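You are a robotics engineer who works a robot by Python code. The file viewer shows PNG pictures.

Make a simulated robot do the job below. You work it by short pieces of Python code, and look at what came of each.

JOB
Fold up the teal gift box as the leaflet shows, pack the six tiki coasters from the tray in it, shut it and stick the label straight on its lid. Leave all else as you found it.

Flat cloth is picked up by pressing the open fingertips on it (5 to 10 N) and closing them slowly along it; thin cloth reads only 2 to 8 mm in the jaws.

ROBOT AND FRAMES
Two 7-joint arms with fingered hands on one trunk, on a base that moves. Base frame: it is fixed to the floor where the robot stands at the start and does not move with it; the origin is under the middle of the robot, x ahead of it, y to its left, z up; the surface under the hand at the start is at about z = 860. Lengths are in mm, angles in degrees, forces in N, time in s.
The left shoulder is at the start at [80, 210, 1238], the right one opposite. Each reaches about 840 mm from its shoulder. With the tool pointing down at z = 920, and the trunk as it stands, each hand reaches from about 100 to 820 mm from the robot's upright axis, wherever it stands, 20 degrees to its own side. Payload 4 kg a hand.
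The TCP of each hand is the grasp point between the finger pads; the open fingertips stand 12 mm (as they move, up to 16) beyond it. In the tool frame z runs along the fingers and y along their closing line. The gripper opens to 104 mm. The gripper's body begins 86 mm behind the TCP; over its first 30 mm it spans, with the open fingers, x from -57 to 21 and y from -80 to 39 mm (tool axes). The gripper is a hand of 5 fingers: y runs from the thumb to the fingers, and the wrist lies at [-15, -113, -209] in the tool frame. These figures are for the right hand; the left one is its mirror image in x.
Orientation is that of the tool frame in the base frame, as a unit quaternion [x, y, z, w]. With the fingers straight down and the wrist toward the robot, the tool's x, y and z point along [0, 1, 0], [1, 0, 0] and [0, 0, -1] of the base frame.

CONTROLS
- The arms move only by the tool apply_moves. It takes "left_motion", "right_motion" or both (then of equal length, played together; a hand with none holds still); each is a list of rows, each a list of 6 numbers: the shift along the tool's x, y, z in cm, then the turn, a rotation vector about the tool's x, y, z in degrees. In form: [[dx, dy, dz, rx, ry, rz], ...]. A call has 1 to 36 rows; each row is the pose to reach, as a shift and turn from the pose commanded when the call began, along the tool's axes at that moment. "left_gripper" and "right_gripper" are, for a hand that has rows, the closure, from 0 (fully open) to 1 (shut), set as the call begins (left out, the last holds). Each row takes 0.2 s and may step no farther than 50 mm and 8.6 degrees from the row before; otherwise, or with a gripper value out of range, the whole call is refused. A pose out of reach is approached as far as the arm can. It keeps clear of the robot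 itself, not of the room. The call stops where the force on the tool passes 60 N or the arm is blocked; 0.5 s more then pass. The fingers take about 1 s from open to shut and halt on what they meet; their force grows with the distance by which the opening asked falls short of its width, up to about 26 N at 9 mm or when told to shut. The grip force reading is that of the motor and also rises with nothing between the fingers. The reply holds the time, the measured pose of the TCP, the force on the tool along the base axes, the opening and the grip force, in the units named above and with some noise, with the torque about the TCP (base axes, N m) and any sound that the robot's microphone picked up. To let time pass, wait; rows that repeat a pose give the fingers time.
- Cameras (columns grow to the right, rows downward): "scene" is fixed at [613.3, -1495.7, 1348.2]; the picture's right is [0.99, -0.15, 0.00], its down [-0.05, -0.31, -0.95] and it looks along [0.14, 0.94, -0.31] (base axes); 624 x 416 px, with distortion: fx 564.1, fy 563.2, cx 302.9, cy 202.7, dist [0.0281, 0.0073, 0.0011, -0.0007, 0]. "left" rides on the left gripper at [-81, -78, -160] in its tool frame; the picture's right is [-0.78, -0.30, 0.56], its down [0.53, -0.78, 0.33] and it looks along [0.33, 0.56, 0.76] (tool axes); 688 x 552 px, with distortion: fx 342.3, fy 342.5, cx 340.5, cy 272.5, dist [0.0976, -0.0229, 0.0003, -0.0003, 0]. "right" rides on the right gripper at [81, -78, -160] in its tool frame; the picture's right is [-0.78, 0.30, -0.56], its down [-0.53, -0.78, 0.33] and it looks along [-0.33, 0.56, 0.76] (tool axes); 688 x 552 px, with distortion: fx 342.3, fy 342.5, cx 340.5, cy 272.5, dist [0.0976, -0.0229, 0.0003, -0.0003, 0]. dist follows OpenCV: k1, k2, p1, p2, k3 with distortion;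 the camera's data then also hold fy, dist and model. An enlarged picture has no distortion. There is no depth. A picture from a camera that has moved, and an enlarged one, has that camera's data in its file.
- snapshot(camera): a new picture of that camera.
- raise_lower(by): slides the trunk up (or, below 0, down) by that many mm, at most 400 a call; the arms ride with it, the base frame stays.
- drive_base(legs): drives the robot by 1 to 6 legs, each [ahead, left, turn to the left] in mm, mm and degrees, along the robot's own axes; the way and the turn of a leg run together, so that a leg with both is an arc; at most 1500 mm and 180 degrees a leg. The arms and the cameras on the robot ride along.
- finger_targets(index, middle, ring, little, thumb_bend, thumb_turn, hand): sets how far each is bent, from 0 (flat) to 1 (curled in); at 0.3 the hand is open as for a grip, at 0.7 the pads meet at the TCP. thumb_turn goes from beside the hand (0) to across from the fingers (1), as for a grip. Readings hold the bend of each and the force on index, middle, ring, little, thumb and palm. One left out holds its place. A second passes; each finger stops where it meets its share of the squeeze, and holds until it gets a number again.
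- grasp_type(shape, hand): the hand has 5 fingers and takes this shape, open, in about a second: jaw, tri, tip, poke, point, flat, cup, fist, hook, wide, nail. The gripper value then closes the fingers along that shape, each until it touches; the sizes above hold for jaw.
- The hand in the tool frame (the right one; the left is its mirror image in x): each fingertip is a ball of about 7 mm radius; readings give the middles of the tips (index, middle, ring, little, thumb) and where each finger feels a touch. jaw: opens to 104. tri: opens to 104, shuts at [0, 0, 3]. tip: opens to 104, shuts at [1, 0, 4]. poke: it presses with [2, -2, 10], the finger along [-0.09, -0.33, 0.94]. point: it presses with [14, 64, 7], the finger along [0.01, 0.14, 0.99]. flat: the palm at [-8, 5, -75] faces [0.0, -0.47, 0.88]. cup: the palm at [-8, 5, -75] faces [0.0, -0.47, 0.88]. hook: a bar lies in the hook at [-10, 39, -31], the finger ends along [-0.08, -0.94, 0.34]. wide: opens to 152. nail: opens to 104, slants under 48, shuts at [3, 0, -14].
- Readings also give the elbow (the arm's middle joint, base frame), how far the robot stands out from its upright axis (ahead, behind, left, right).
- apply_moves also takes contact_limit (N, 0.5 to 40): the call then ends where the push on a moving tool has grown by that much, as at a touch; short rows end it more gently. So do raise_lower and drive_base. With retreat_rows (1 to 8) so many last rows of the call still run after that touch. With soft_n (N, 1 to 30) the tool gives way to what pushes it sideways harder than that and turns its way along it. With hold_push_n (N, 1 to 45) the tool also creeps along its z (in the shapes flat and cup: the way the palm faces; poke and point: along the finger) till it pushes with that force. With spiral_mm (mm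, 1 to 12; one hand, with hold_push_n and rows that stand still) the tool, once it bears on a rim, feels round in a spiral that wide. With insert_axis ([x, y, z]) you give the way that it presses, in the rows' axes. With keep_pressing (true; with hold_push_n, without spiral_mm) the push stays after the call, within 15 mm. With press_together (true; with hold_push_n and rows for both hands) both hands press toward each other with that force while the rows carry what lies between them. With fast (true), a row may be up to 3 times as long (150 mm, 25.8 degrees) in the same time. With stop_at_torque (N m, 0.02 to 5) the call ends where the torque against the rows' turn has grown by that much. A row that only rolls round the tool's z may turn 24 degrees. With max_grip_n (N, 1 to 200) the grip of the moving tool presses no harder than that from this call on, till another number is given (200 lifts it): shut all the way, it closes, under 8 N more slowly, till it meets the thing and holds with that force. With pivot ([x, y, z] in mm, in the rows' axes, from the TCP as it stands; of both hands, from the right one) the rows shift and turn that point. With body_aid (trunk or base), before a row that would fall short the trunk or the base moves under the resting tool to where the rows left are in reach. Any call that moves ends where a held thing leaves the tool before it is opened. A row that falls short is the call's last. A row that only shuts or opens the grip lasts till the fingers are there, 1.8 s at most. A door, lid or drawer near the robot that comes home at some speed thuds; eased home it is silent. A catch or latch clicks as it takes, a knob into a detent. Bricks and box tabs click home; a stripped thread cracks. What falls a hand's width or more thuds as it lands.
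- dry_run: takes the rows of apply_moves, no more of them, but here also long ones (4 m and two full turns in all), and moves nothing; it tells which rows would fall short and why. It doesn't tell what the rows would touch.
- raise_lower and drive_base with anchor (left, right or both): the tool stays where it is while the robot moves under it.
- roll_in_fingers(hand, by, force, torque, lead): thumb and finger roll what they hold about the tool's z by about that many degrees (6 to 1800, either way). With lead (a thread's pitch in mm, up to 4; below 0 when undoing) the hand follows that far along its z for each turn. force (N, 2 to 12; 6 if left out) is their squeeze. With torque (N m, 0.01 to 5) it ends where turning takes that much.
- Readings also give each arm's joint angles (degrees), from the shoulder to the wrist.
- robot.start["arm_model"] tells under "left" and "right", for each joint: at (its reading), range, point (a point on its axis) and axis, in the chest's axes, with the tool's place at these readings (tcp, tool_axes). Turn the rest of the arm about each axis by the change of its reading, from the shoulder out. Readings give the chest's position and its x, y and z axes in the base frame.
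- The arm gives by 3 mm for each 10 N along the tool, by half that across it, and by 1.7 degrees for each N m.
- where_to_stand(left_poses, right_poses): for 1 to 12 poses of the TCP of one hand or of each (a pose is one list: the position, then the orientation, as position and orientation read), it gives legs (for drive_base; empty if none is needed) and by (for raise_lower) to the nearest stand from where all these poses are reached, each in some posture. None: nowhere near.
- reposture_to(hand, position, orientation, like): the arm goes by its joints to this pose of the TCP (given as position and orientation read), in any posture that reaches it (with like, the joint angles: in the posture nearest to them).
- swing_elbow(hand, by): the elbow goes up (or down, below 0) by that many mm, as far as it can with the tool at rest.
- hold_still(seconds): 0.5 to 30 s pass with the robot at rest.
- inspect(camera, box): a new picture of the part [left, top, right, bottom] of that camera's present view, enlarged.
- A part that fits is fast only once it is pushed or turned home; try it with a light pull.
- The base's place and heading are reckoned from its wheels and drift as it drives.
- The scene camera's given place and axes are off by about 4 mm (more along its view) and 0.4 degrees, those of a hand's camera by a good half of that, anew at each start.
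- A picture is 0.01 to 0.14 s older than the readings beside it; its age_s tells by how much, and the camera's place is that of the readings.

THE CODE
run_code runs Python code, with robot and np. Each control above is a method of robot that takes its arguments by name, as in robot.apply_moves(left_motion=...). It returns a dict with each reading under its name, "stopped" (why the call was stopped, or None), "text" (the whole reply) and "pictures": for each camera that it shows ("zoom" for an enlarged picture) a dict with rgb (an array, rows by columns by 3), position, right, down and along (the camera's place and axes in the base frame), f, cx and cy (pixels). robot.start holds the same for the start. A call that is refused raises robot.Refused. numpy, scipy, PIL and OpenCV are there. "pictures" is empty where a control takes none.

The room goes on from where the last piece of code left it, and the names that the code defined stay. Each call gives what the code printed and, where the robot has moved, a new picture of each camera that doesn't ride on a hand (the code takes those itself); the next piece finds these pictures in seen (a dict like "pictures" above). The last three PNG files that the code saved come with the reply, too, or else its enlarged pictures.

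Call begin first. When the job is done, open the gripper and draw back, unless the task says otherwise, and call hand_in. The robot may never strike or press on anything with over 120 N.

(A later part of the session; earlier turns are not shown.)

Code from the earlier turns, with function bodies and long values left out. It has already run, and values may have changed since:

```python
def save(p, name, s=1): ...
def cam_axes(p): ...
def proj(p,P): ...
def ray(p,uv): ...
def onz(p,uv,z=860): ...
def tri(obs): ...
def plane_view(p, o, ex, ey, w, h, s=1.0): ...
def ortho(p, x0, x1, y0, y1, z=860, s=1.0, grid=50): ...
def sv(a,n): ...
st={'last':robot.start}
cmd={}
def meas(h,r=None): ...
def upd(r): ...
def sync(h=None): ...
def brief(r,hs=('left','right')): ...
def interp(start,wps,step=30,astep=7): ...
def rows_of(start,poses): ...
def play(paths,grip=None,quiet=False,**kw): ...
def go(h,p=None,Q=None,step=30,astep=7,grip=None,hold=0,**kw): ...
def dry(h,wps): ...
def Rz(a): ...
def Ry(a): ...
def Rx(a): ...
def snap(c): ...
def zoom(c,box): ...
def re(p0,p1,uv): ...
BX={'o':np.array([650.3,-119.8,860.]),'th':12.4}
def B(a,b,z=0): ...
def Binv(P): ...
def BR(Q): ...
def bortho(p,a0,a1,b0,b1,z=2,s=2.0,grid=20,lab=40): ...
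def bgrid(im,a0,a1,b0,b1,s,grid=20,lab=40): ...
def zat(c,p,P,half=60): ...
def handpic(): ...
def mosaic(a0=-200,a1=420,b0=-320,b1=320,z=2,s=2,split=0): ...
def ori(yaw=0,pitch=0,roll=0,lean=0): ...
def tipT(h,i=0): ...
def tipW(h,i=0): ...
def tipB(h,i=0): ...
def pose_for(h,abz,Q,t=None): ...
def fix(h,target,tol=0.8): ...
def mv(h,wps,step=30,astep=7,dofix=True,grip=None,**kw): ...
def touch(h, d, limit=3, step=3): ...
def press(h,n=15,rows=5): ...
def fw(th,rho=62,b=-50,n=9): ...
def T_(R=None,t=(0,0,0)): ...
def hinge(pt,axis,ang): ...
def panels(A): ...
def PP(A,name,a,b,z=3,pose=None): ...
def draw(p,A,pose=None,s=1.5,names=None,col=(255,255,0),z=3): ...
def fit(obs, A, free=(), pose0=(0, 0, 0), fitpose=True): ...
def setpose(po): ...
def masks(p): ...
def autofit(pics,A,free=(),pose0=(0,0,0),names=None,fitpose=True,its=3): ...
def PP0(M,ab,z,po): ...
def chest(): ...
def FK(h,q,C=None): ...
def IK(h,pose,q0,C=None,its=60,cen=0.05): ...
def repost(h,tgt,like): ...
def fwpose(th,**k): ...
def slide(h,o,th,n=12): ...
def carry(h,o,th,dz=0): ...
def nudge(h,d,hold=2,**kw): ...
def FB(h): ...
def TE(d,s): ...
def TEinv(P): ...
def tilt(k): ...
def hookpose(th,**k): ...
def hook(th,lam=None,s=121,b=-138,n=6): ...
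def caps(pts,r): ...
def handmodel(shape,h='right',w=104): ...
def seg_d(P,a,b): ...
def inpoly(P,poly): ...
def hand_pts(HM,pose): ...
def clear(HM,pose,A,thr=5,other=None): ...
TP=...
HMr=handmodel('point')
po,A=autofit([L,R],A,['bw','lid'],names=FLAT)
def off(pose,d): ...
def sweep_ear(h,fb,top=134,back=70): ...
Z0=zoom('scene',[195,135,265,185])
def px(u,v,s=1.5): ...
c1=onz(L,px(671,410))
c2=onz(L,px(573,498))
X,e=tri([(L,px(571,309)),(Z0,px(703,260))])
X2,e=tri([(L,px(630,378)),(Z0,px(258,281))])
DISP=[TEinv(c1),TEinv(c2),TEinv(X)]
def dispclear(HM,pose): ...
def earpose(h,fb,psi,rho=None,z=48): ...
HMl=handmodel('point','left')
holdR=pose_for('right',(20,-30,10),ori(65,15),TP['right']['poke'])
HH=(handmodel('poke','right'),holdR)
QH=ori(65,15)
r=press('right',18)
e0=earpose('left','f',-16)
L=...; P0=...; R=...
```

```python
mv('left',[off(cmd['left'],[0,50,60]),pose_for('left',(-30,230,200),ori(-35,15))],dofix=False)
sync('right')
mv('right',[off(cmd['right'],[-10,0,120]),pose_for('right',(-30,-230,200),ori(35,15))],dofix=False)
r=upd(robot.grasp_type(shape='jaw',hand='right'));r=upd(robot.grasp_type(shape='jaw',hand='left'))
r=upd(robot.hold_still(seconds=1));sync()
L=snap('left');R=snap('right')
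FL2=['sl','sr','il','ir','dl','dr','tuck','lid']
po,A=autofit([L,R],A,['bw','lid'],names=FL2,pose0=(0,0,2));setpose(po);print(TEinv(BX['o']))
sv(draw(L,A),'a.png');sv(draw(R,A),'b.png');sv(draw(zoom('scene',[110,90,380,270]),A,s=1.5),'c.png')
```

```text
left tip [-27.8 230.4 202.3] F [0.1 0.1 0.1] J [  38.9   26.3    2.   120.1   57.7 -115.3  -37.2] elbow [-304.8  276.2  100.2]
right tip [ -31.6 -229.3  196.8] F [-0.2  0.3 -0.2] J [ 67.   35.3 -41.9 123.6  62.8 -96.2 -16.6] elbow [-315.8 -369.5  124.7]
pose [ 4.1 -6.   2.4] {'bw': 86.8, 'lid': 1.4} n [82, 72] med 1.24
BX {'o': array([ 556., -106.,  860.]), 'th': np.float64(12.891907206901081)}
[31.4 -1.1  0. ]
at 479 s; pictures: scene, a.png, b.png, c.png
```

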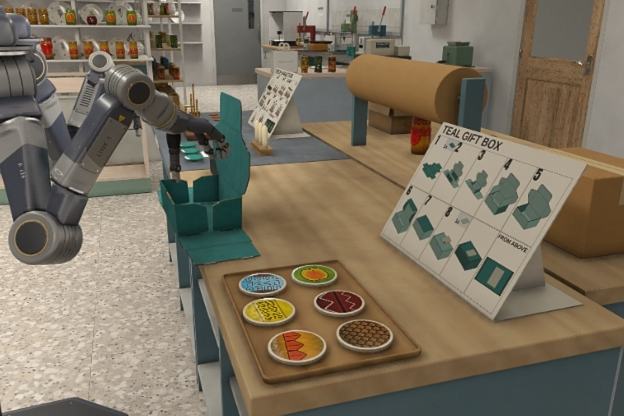

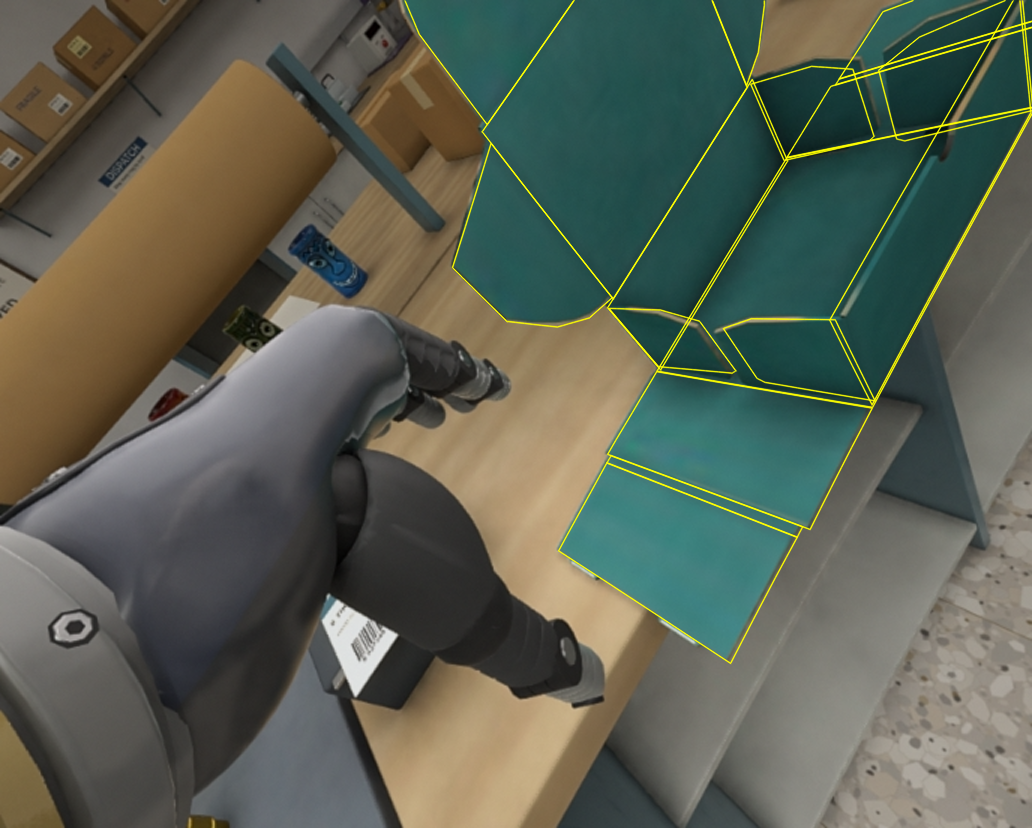

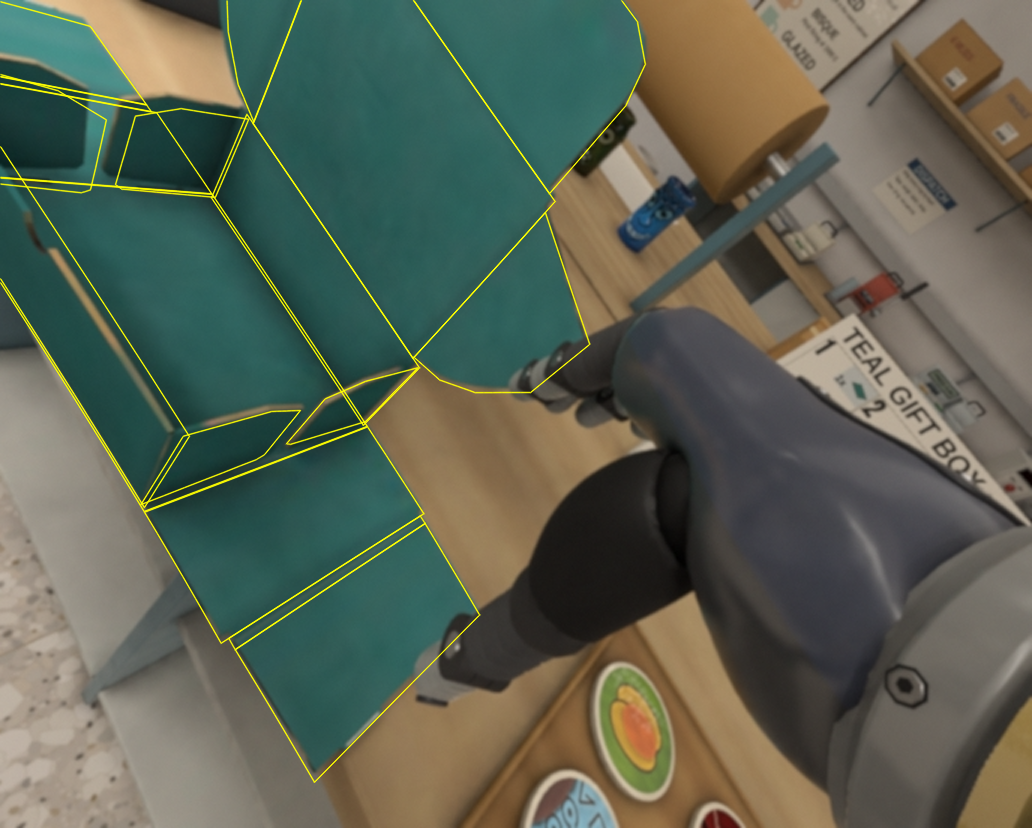

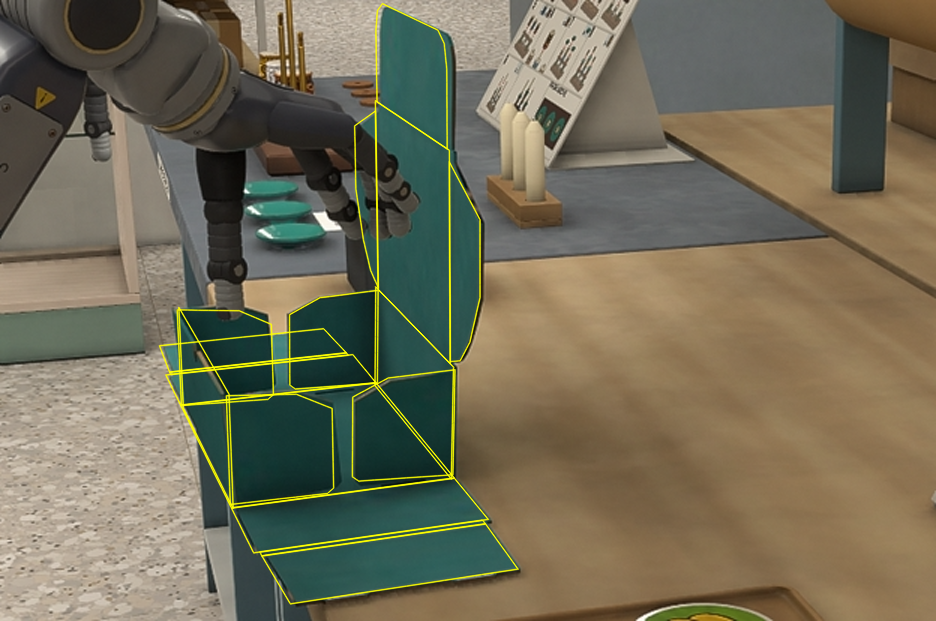

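```python
A.update(fw=88,bw=87,ebl=91,ebr=91,efl=90,efr=90)
r=upd(robot.grasp_type(shape='point',hand='right'))
def wingA(h,th,rho=66,a=-61):
    s=1 if h=='left' else -1;t=np.radians(th)
    return pose_for(h,(a,s*(118+rho*np.cos(t)+9*np.sin(t)),1.5+rho*np.sin(t)-9*np.cos(t)),ori(-s*10,np.interp(th,[0,90],[65,55])),TP[h]['point'])
def holdpose(h,z=13): 
    s=1 if h=='left' else -1
    return (B(3,s*42,z),ori(-s*78,0))
HH=(handmodel('jaw','left',50),holdpose('left'))
print('hold',clear(*HH,A))
for th in(-10,0,30,60,90):
    AA=dict(A,sr=max(th,0));print(th,clear(HMr,wingA('right',th),AA,other=HH))
print(dry('left',[holdpose('left',140),holdpose('left')]))
w0=wingA('right',-10)
print(dry('right',[off(w0,[-70,-40,120]),off(w0,[-60,0,0]),w0]+[wingA('right',t) for t in(30,60,90)]))
```

```text
hold ['tip-base -1', 'tip-table 2', 'ttip-base 0', 'ttip-table 4']
-10 ['index-sr 3']
0 ['index-sr -7', 'index-pr 4', 'tip-sr -5']
30 ['index-sr -6', 'index-pr 2', 'tip-sr -3', 'tip-pr 4']
60 ['index-sr -2', 'index-pr 2', 'tip-sr 0', 'tip-pr 4']
90 ['index-sr 3', 'tip-efr 4', 'tip-sr 1']
every row is in reach
left fingertips at the last pose, as now bent (base frame): [[567.0, -116.0, 866.0], [583.0, -112.0, 866.0], [599.0, -105.0, 870.0], [611.0, -96.0, 889.0], [523.0, -9.0, 869.0]]
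every row is in reach
right fingertips at the last pose, as now bent (base frame): [[527.0, -243.0, 926.0], [456.0, -299.0, 901.0], [457.0, -315.0, 902.0], [459.0, -328.0, 904.0], [488.0, -255.0, 915.0]]
at 483 s; pictures: scene
```

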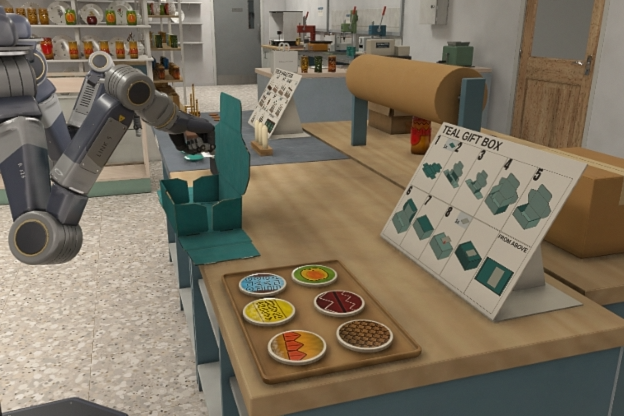

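```python
r=upd(robot.drive_base(legs=[[-55,0,0]]));sync()
L=snap('left');R=snap('right')
po,A=autofit([L,R],A,['bw','lid'],names=FL2);setpose(po);print(TEinv(BX['o']))
mv('left',[(B(-20,120,190),ori(-60,0)),holdpose('left',140),holdpose('left',30)],grip=0.52)
r=touch('left',[0,0,-25],3)
r=press('left',20)
w0=wingA('right',-11)
mv('right',[off(w0,[-70,-40,150]),off(w0,[-60,0,0])])
mv('right',[w0],step=10)
R=snap('right');sv(draw(R,A),'b.png');sv(draw(zoom('scene',[90,130,320,290]),A,s=1.5),'c.png')
```

```text
pose [-2.3  2.4  0.1] {'bw': 84.8, 'lid': 3.7} n [87, 84] med 1.4
BX {'o': array([ 553.2, -104.1,  860. ]), 'th': np.float64(12.963345319304475)}
[29.   1.1  0. ]
left tip [ 1.   8.7 25.8] F [0.1 0.1 1.3] J [ 14.1  39.6 -37.2  74.7  53.2 -83.8 -51.9] elbow [-263.5  276.5  136.3]
L p [545.1 -62.5 875.7] cmd-p [0. 0. 0.] dR 0.0 F [ 0.3  0.1 -0.5] w 49.6 ff [0.1 0.  0.  0.  0.  0. ]
STOPPED: stopped in row 7 (left hand): the force on the tool changed by as much as was asked; the commanded pose now lies on the row's line, as far along as the tool got
  >> left joints allow a turn about the tool's z of: [90.0, -220.0] | stopped in row 7 (left hand): the force on the tool changed by as much as was asked; the commanded pose now lies on the row's line, as far along as the tool got
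left touch tip [ 1.9  9.3 11.5]
L p [545.4 -62.4 875. ] cmd-p [0. 0. 0.] dR 0.0 F [-1.9 -0.1 18.5] w 51.0 ff [7.3 2.6 0.1 0.  9.2 0.1]
  >> left joints allow a turn about the tool's z of: [90.0, -210.0]
tip [ 2.3  9.3 11.1]
right tip [-119.8 -182.7  -20.2] F [-0.6  0.4  0. ] J [  87.7  -26.1  -12.9   67.7   97.5  -92.1 -138.1] elbow [-449.6  -47.8  115.2]
right tip [ -62.6 -180.6  -20.5] F [ 0.  -0.7  0.3] J [  87.2  -21.3  -27.3   64.   104.8  -79.8 -139.9] elbow [-454.   -74.6  103.6]
at 506 s; pictures: scene, b.png, c.png
```

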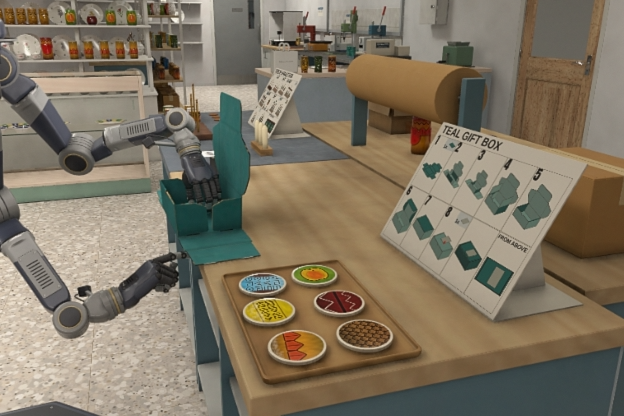

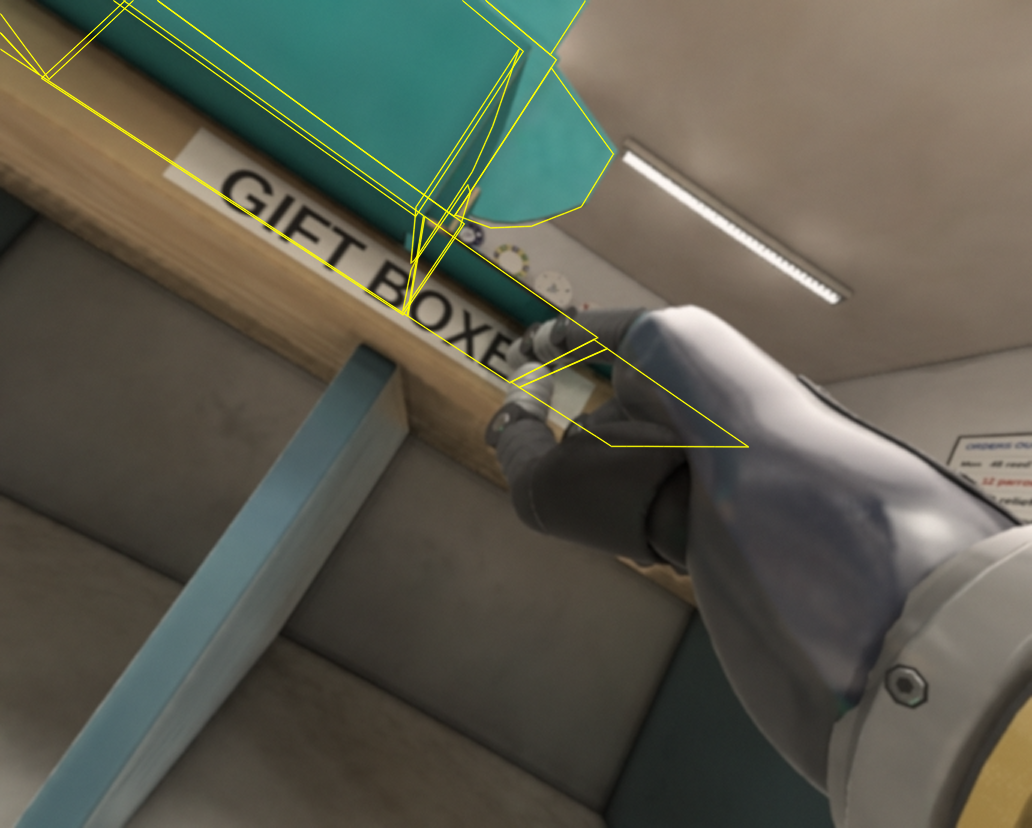

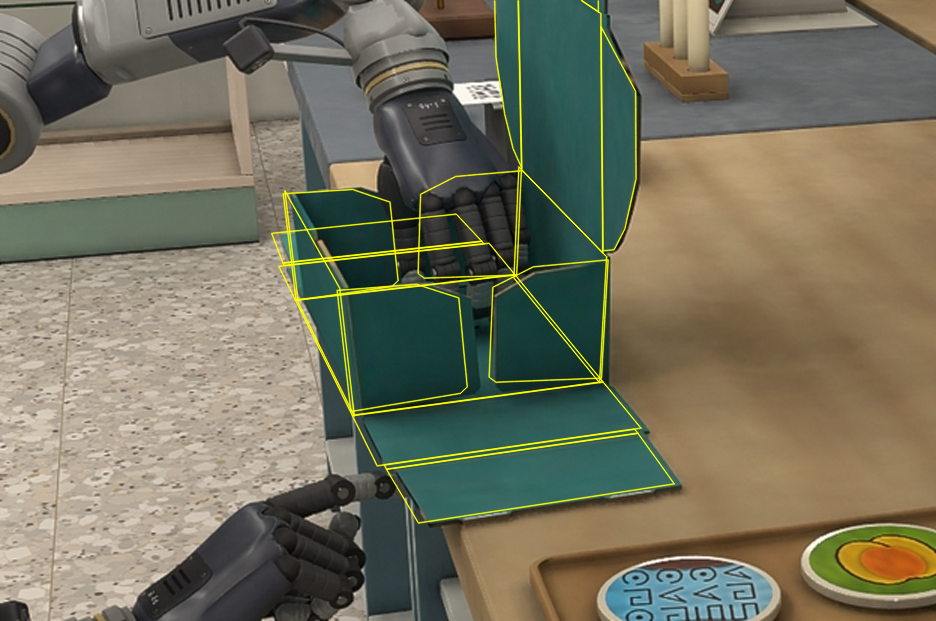

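```python
def raise_wing(h,top=90):
    for seg in ([-5,0,6,12,18,24,30],[38,46,54,62,70],[76,82],[86],[top]):
        r=play({h:interp(cmd[h],[wingA(h,p) for p in seg],step=8)},quiet=True)
        print(seg[-1],tipB(h),r[h+'_finger forces'],FB(h))
        if r['stopped'] or 'short' in r['text'] or r[h+'_finger forces'][0]>6: break
raise_wing('right')
R=snap('right');sv(draw(R,dict(A,sr=90)),'a.png');sv(draw(zoom('scene',[90,100,340,280]),dict(A,sr=90),s=1.5),'b.png')
L=snap('left');sv(draw(L,dict(A,sr=90)),'c.png')
```

```text
30 [ -57.5 -183.    26.7] [1.9, 0.0, 0.0, 0.0, 0.0, 0.1] [-0.4 -0.8 -2.2]
70 [ -58.3 -148.8   59.8] [1.7, 0.0, 0.0, 0.0, 0.0, 0.0] [-0.5 -1.5 -1.2]
82 [ -57.8 -135.7   63.7] [1.7, 0.0, 0.0, 0.1, 0.1, 0.0] [-0.3 -2.7 -1. ]
86 [ -56.9 -132.8   65.7] [1.5, 0.0, 0.0, 0.1, 0.0, 0.1] [-1.  -2.3 -1.4]
90 [ -59.2 -126.5   68.1] [1.8, 0.0, 0.0, 0.0, 0.0, 0.1] [ 0.3 -2.7  0.5]
at 513 s; pictures: scene, a.png, b.png, c.png
```

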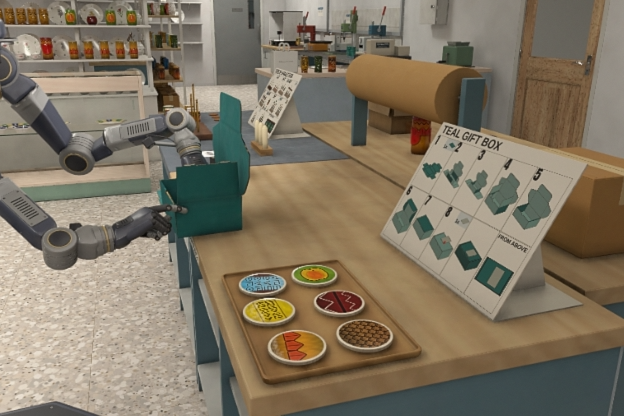

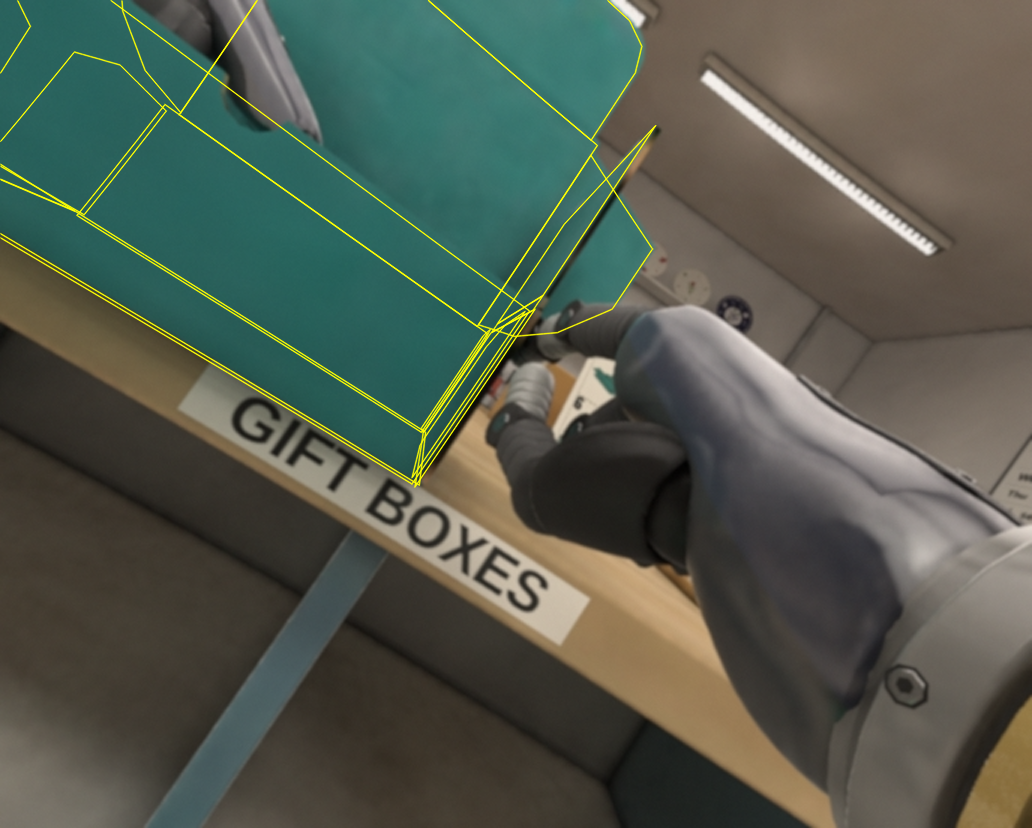

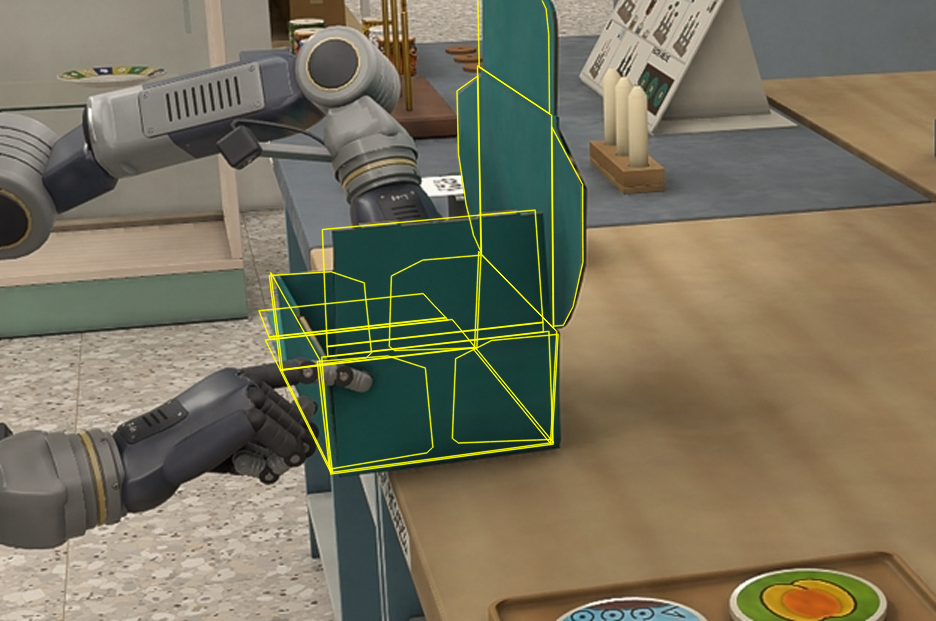

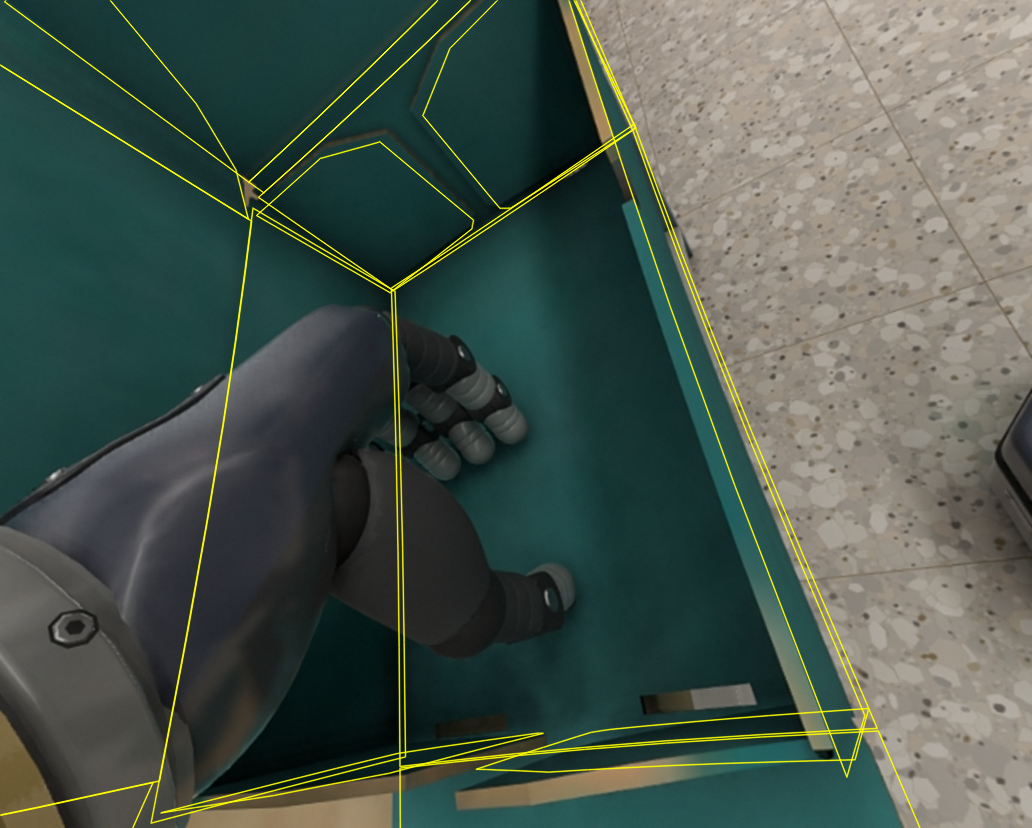

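```python
for t in (93,96):
    r=play({'right':interp(cmd['right'],[wingA('right',t)],step=8)},quiet=True);print(t,tipB('right'),r['right_finger forces'],FB('right'))
    if r['right_finger forces'][0]>4: break
R=snap('right');sv(draw(R,dict(A,sr=90)),'a.png')
r=play({'right':interp(cmd['right'],[wingA('right',p) for p in (85,75,65,55,45,35)],step=10)},quiet=True);print(r['right_finger forces'])
r=nudge('right',[-50,0,0],step=15)
R=snap('right');sv(draw(R,dict(A,sr=48)),'b.png');sv(draw(zoom('scene',[90,100,340,280]),dict(A,sr=48),s=1.5),'c.png')
```

```text
93 [ -58.2 -126.5   69.2] [3.2, 0.1, 0.1, 0.0, 0.1, 0.1] [ 0.3 -3.9  0.9]
96 [ -58.9 -125.9   68.3] [6.0, 0.0, 0.1, 0.1, 0.1, 0.0] [-0.4 -4.8  0.7]
[0.0, 0.0, 0.0, 0.0, 0.0, 0.0]
at 519 s; pictures: scene, a.png, b.png, c.png
```

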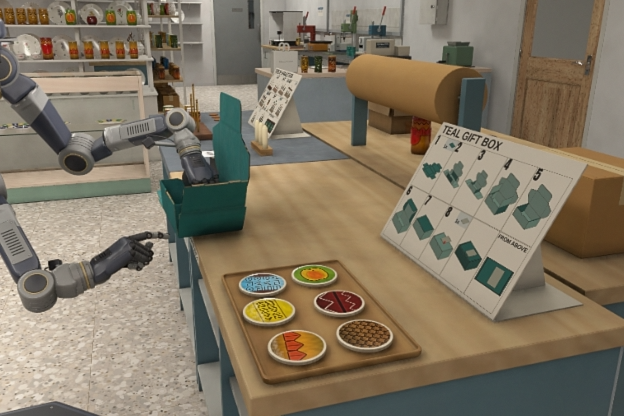

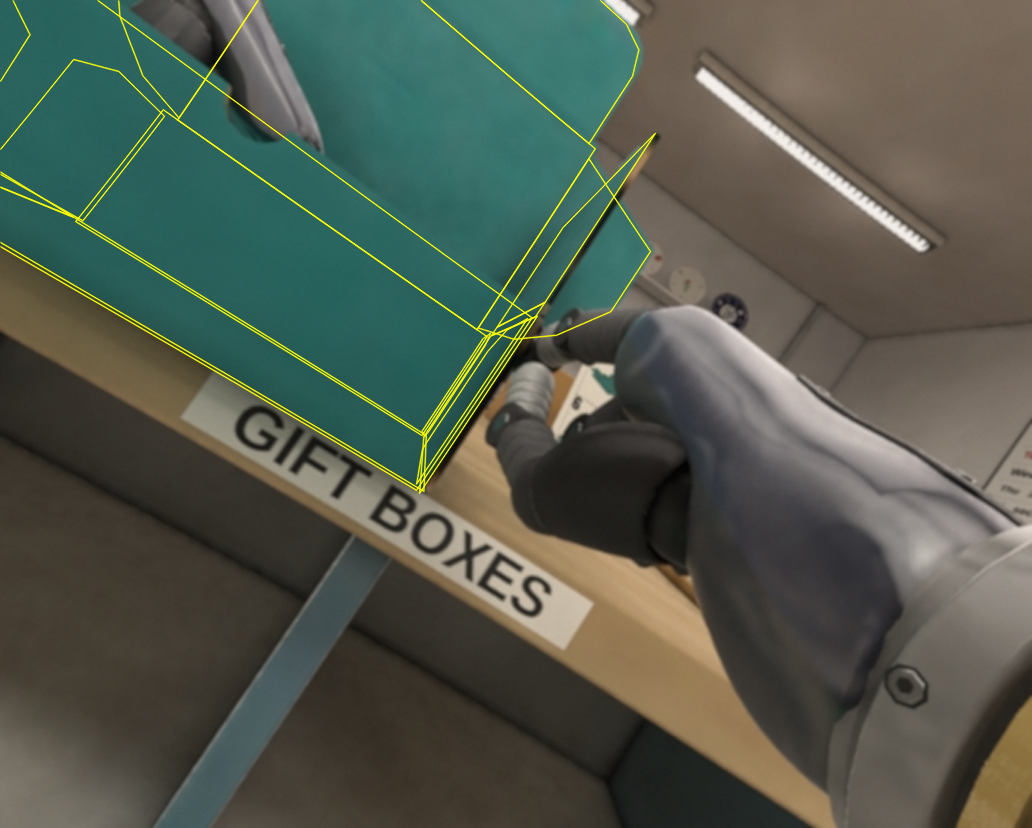

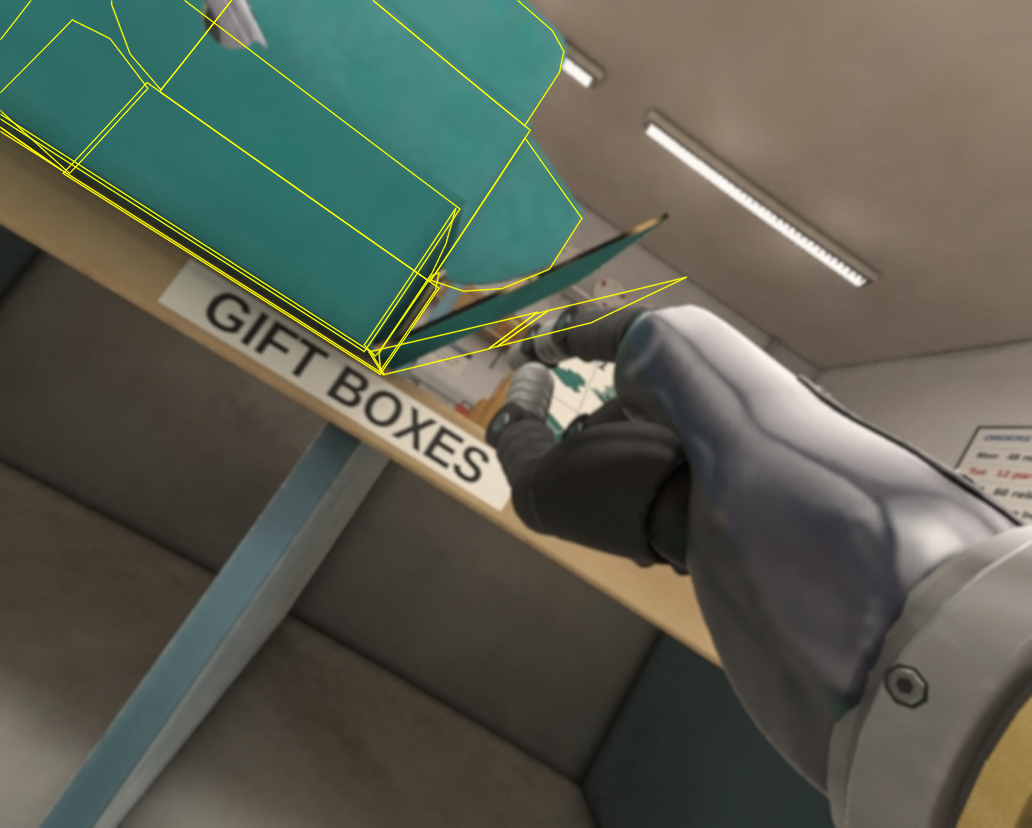

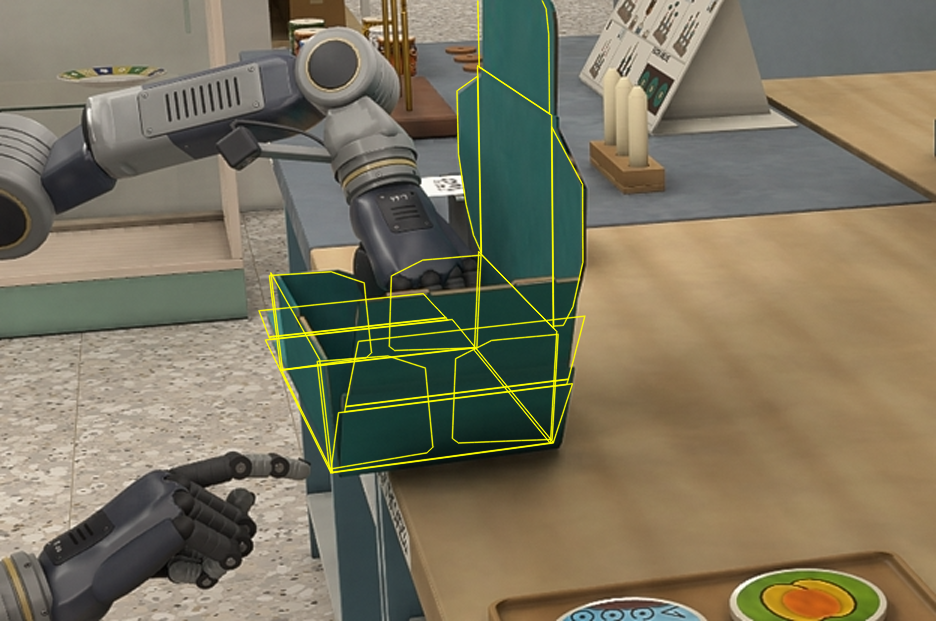

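```python
def roll_ball(om,ph,s=60):
    o=np.radians(om);top=np.array([-83.5*np.cos(o),1.5+83.5*np.sin(o)])
    a0=np.radians(om-90);a1=a0+np.radians(min(ph/2,90));a2=a0+np.radians(ph)
    H=top+7*np.array([np.sin(a1),np.cos(a1)])
    return H+s*np.array([np.sin(a2),np.cos(a2)])+8.7*np.array([-np.cos(a2),np.sin(a2)])
UW=117.5
def rollpose(h,om,ph,w=62,a0=-8,du=0):
    s=1 if h=='left' else -1
    u,z=roll_ball(om,ph);pit=np.interp(om+ph,[55,115,180,240,270],[42,18,8,4,0])
    return pose_for(h,(a0,s*(UW-u-du),z),ori(-s*90,pit),(0,7.3+w/2,3.5))
def rollw(ph): return min(62,roll_ball(90,ph)[0]+10-15)
A['sr']=60
for om,ph in[(48,0),(60,0),(75,12),(90,25),(90,60),(90,90),(90,120),(90,150),(90,165),(90,180)]:
    w=62 if ph<=90 else rollw(ph)
    AA=dict(A,sr=max(om,60),pr=ph/2,ir=ph/2);print(om,ph,round(w),clear(handmodel('jaw','right',w),rollpose('right',om,ph,w),AA,other=HH))
p0=rollpose('right',50,0)
mv('right',[off(cmd['right'],[-20,-120,60]),off(p0,[-110,-40,20])],dofix=False)
r=upd(robot.grasp_type(shape='jaw',hand='right'))
r=go('right',grip=1-62/104,hold=5,quiet=True);print(r['right_fingertips'],r['right_joint angles'])
print(dry('right',[off(p0,[0,-30,10]),p0]+[rollpose('right',90,ph) for ph in(25,60,90)]+[rollpose('right',90,ph,rollw(ph)) for ph in(135,180)]))
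```

```text
48 0 62 []
60 0 62 ['index-ir 0', 'tip-ir -0']
75 12 62 ['tip-ir -0']
90 25 62 ['tip-ir -0']
90 60 62 ['tip-ir -0']
90 90 62 ['tip-ir -0', 'ttip-sr 2', 'ttip-pr 2']
90 120 57 ['tip-ir -0', 'ttip-efr 3', 'ttip-sr -0']
90 150 39 ['tip-ir 0', 'ttip-efr 3', 'ttip-sr -0']
90 165 26 ['index-ir 3', 'tip-ir 0', 'ttip-efr 3', 'ttip-sr -0']
90 180 11 ['index-ebr 2', 'index-ir -1', 'tip-efr 4', 'tip-ebr 3', 'tip-ir 0', 'ttip-efr 3', 'ttip-sr -0']
right tip [-130.1 -244.7  149.6] F [0.7 0.2 0.6] J [  67.9   45.3  -50.8   60.2  112.5 -115.6  -92.5] elbow [-376.7 -392.5  156. ]
[[5.6, 38.7, 3.9], [-10.6, 37.8, 3.7], [-27.0, 39.5, 0.3], [-42.4, 37.7, -11.5], [0.0, -38.8, 3.5]] [67.8, 45.4, -50.7, 60.2, 112.6, -115.6, -92.4]
every row is in reach
right fingertips at the last pose, as now bent (base frame): [[559.0, -181.0, 884.0], [576.0, -177.0, 884.0], [591.0, -172.0, 888.0], [607.0, -171.0, 899.0], [582.0, -254.0, 885.0]]
at 527 s; pictures: scene
```

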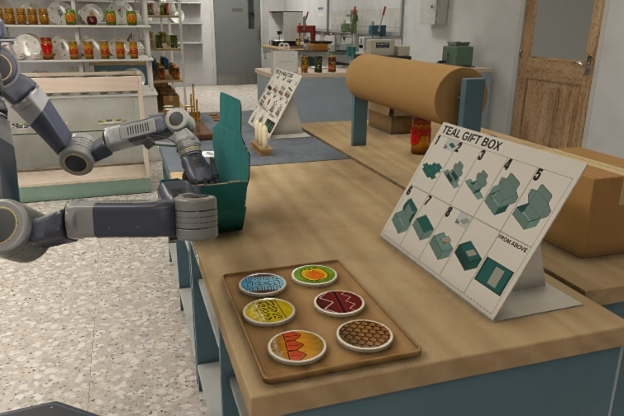

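```python
sync('right')
mv('right',[off(p0,[0,-30,10]),p0],step=20)
def stat(h,tag=''):
    r=st['last'];print(tag,'tip',tipB(h),'thumb',tipB(h,4),'w',r[h+'_gripper_width'],np.array(r[h+'_finger forces']),FB(h),[l for l in r['text'].split('\n') if 'sound' in l or 'click' in l or 'heard' in l])
def rollB(h):
    for seg in ([(58,0),(66,5),(74,12),(82,18),(90,25)],[(90,35),(90,45),(90,55),(90,65)],[(90,73),(90,81),(90,90)]):
        r=play({h:interp(cmd[h],[rollpose(h,*p) for p in seg],step=8)},quiet=True);stat(h,seg[-1])
        if r['stopped'] or 'short' in r['text'] or max(r[h+'_finger forces'])>8: return False
    return True
ok=rollB('right')
AA=dict(A,sr=90,pr=45,ir=45)
R=snap('right');sv(draw(R,AA),'a.png');L=snap('left');sv(draw(L,AA),'b.png');sv(draw(zoom('scene',[110,100,340,270]),AA,s=1.5),'c.png')
```

```text
right tip [ -13.4 -220.9  111.5] F [-0.1  0.7 -0.5] J [  45.    57.5  -51.1   31.9  116.8 -108.1 -104.9] elbow [-274.8 -383.8  205.5]
(90, 25) tip [-12.4 -97.5 146.4] thumb [  -6.9 -169.8  123.8] w 60.6 [0.5 1.  0.1 0.  0.  0.1] [-1.1 -1.2  0.5] []
(90, 65) tip [-12.2 -60.7 123.3] thumb [  -6.7 -136.2  107.9] w 61.8 [1.6 0.1 0.1 0.  0.1 0. ] [ 1.1 -0.6  1.2] []
(90, 90) tip [-10.8 -51.2  98.6] thumb [  -5.3 -127.5   88. ] w 61.8 [0.  1.3 0.1 0.  0.1 0. ] [-0.2 -0.8  0.9] []
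at 538 s; pictures: scene, a.png, b.png, c.png
```

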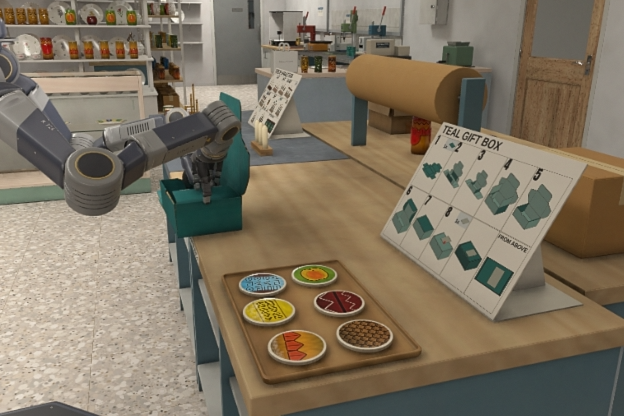

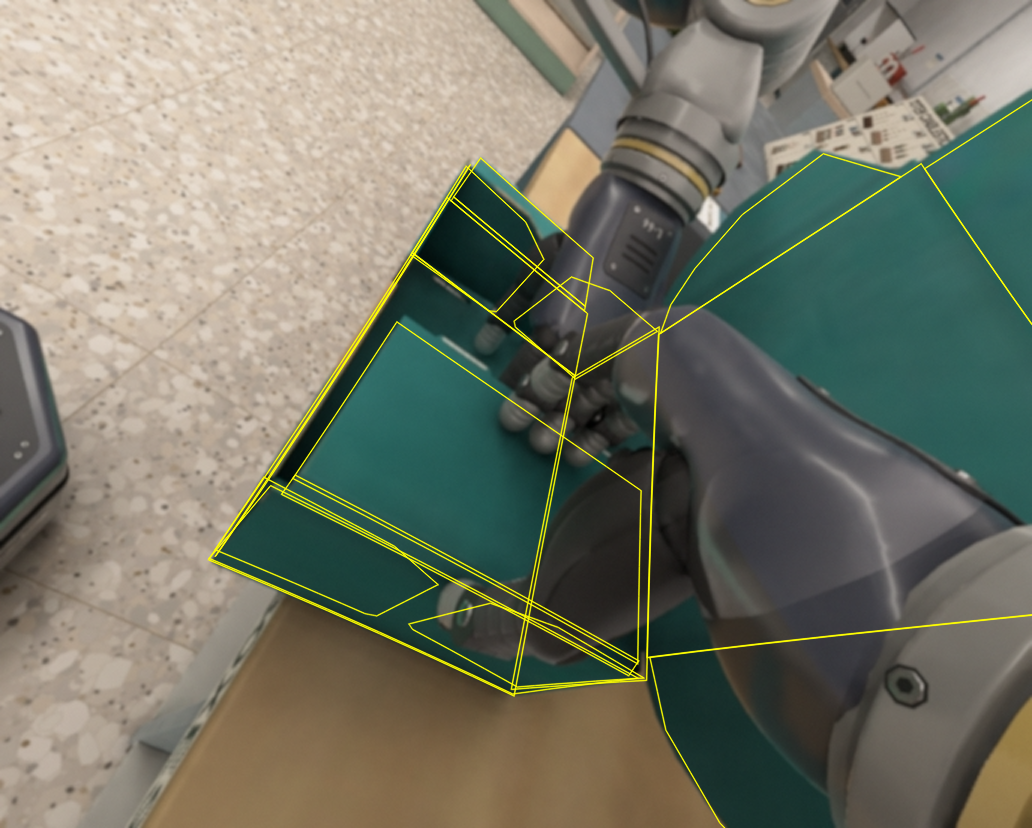

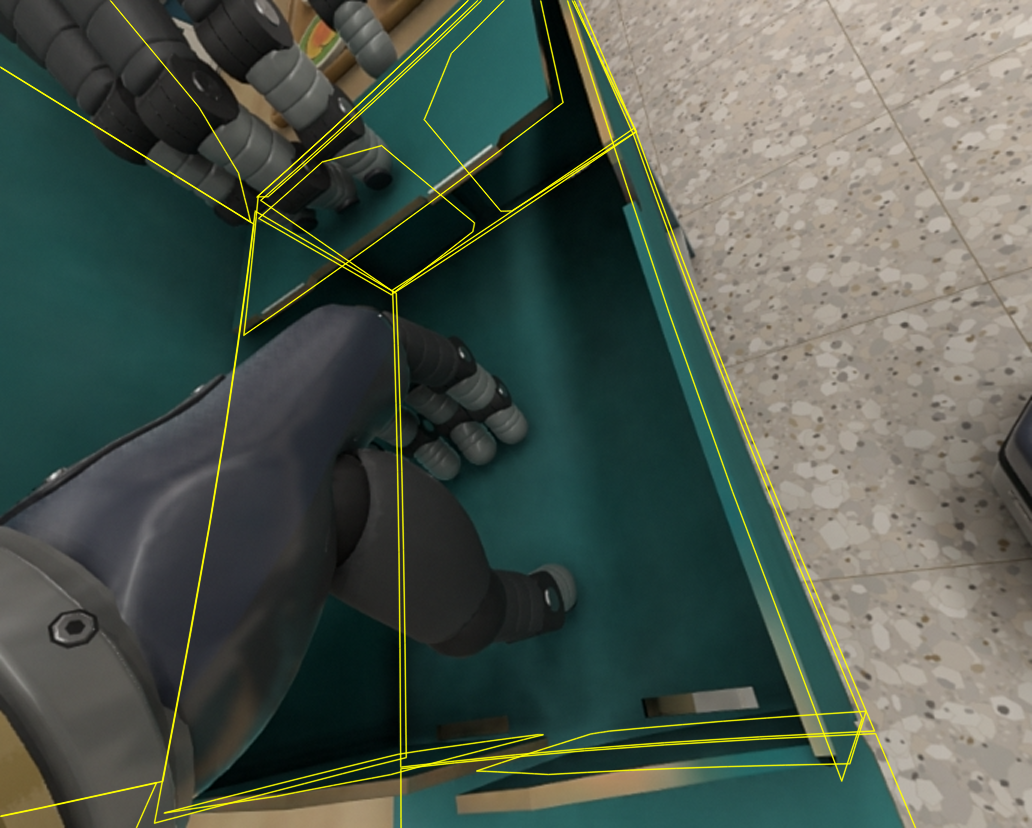

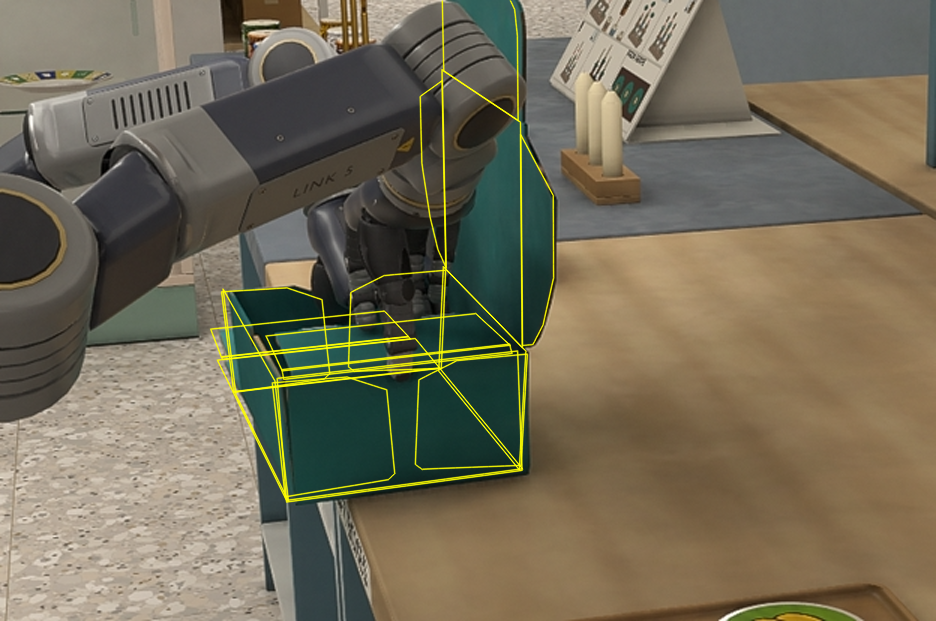

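```python
def rollC(h,phs,du=0):
    for ph in phs:
        w=rollw(ph);pw=st['last'][h+'_gripper_width']
        r=play({h:interp(cmd[h],[rollpose(h,90,ph,w,du=du)],step=6)},quiet=True)
        if abs(w-pw)>3.2: r=go(h,grip=float(1-w/104),hold=2,quiet=True)
        stat(h,ph)
        if r['stopped'] or 'short' in r['text'] or max(r[h+'_finger forces'])>9: return False
    return True
ok=rollC('right',[98,106,114,124,133,141,149,156])
AA=dict(A,sr=90,pr=78,ir=78)
R=snap('right');sv(draw(R,AA),'a.png');L=snap('left');sv(draw(L,AA),'b.png')
```

```text
98 tip [-12.2 -50.1  88.7] thumb [  -6.5 -128.1   79.8] w 62.8 [0.  1.4 0.1 0.  1.2 0. ] [ 0.1 -1.5  1.4] []
106 tip [-12.2 -55.9  78.5] thumb [  -6.6 -125.6   70.8] w 56.4 [1.2 0.5 0.1 0.1 7.2 0. ] [-0.1 -6.3  1.7] []
114 tip [-12.3 -54.1  71. ] thumb [  -7.7 -128.6   64.5] w 59.7 [0.1 1.4 0.  0.  2.  0.1] [ 0.6 -0.9  2.1] []
124 tip [-13.2 -58.9  58.3] thumb [  -7.2 -127.3   53.3] w 54.2 [0.2 1.1 0.1 0.  3.5 0. ] [ 1.1 -3.1  0.9] []
133 tip [-11.7 -57.8  52. ] thumb [  -6.  -127.6   46.8] w 55.3 [0.1 1.  0.7 0.  0.6 0.1] [-0.3  0.9  2.2] []
R p [ 567.7 -197.7  907. ] cmd-p [0. 0. 0.] dR 0.0 F [-0.5  1.4  1.8] w 56.5 ff [0.5 0.8 0.  0.  0.1 0. ]
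STOPPED: stopped in row 2 (right hand): the held thing left the tool; the commanded pose is now the measured one
  >> right joints allow a turn about the tool's z of: [150.0, -110.0] | stopped in row 2 (right hand): the held thing left the tool; the commanded pose is now the measured one
141 tip [-12.4 -66.3  45. ] thumb [  -6.3 -126.8   41.5] w 46.6 [1.8 0.3 0.  0.1 6.4 0. ] [-0.5 -4.8  0. ] []
149 tip [-13.3 -74.   39.4] thumb [  -6.  -127.1   36.3] w 39.2 [0.9 0.2 0.4 0.  2.1 0. ] [ 0.9 -1.   0.9] []
R p [ 569.6 -205.9  897.1] cmd-p [0. 0. 0.] dR 0.0 F [-0.7  1.3  1.1] w 40.5 ff [1.2 0.5 0.  0.  0.1 0. ]
STOPPED: stopped in row 1 (right hand): the held thing left the tool; the commanded pose is now the measured one
  >> right joints allow a turn about the tool's z of: [150.0, -110.0] | stopped in row 1 (right hand): the held thing left the tool; the commanded pose is now the measured one
156 tip [-13.7 -81.1  34.7] thumb [  -8.2 -126.2   34.3] w 32.7 [0.9 0.3 0.3 0.  4.4 0. ] [ 0.5 -3.6  0.8] []
at 551 s; pictures: scene, a.png, b.png
```

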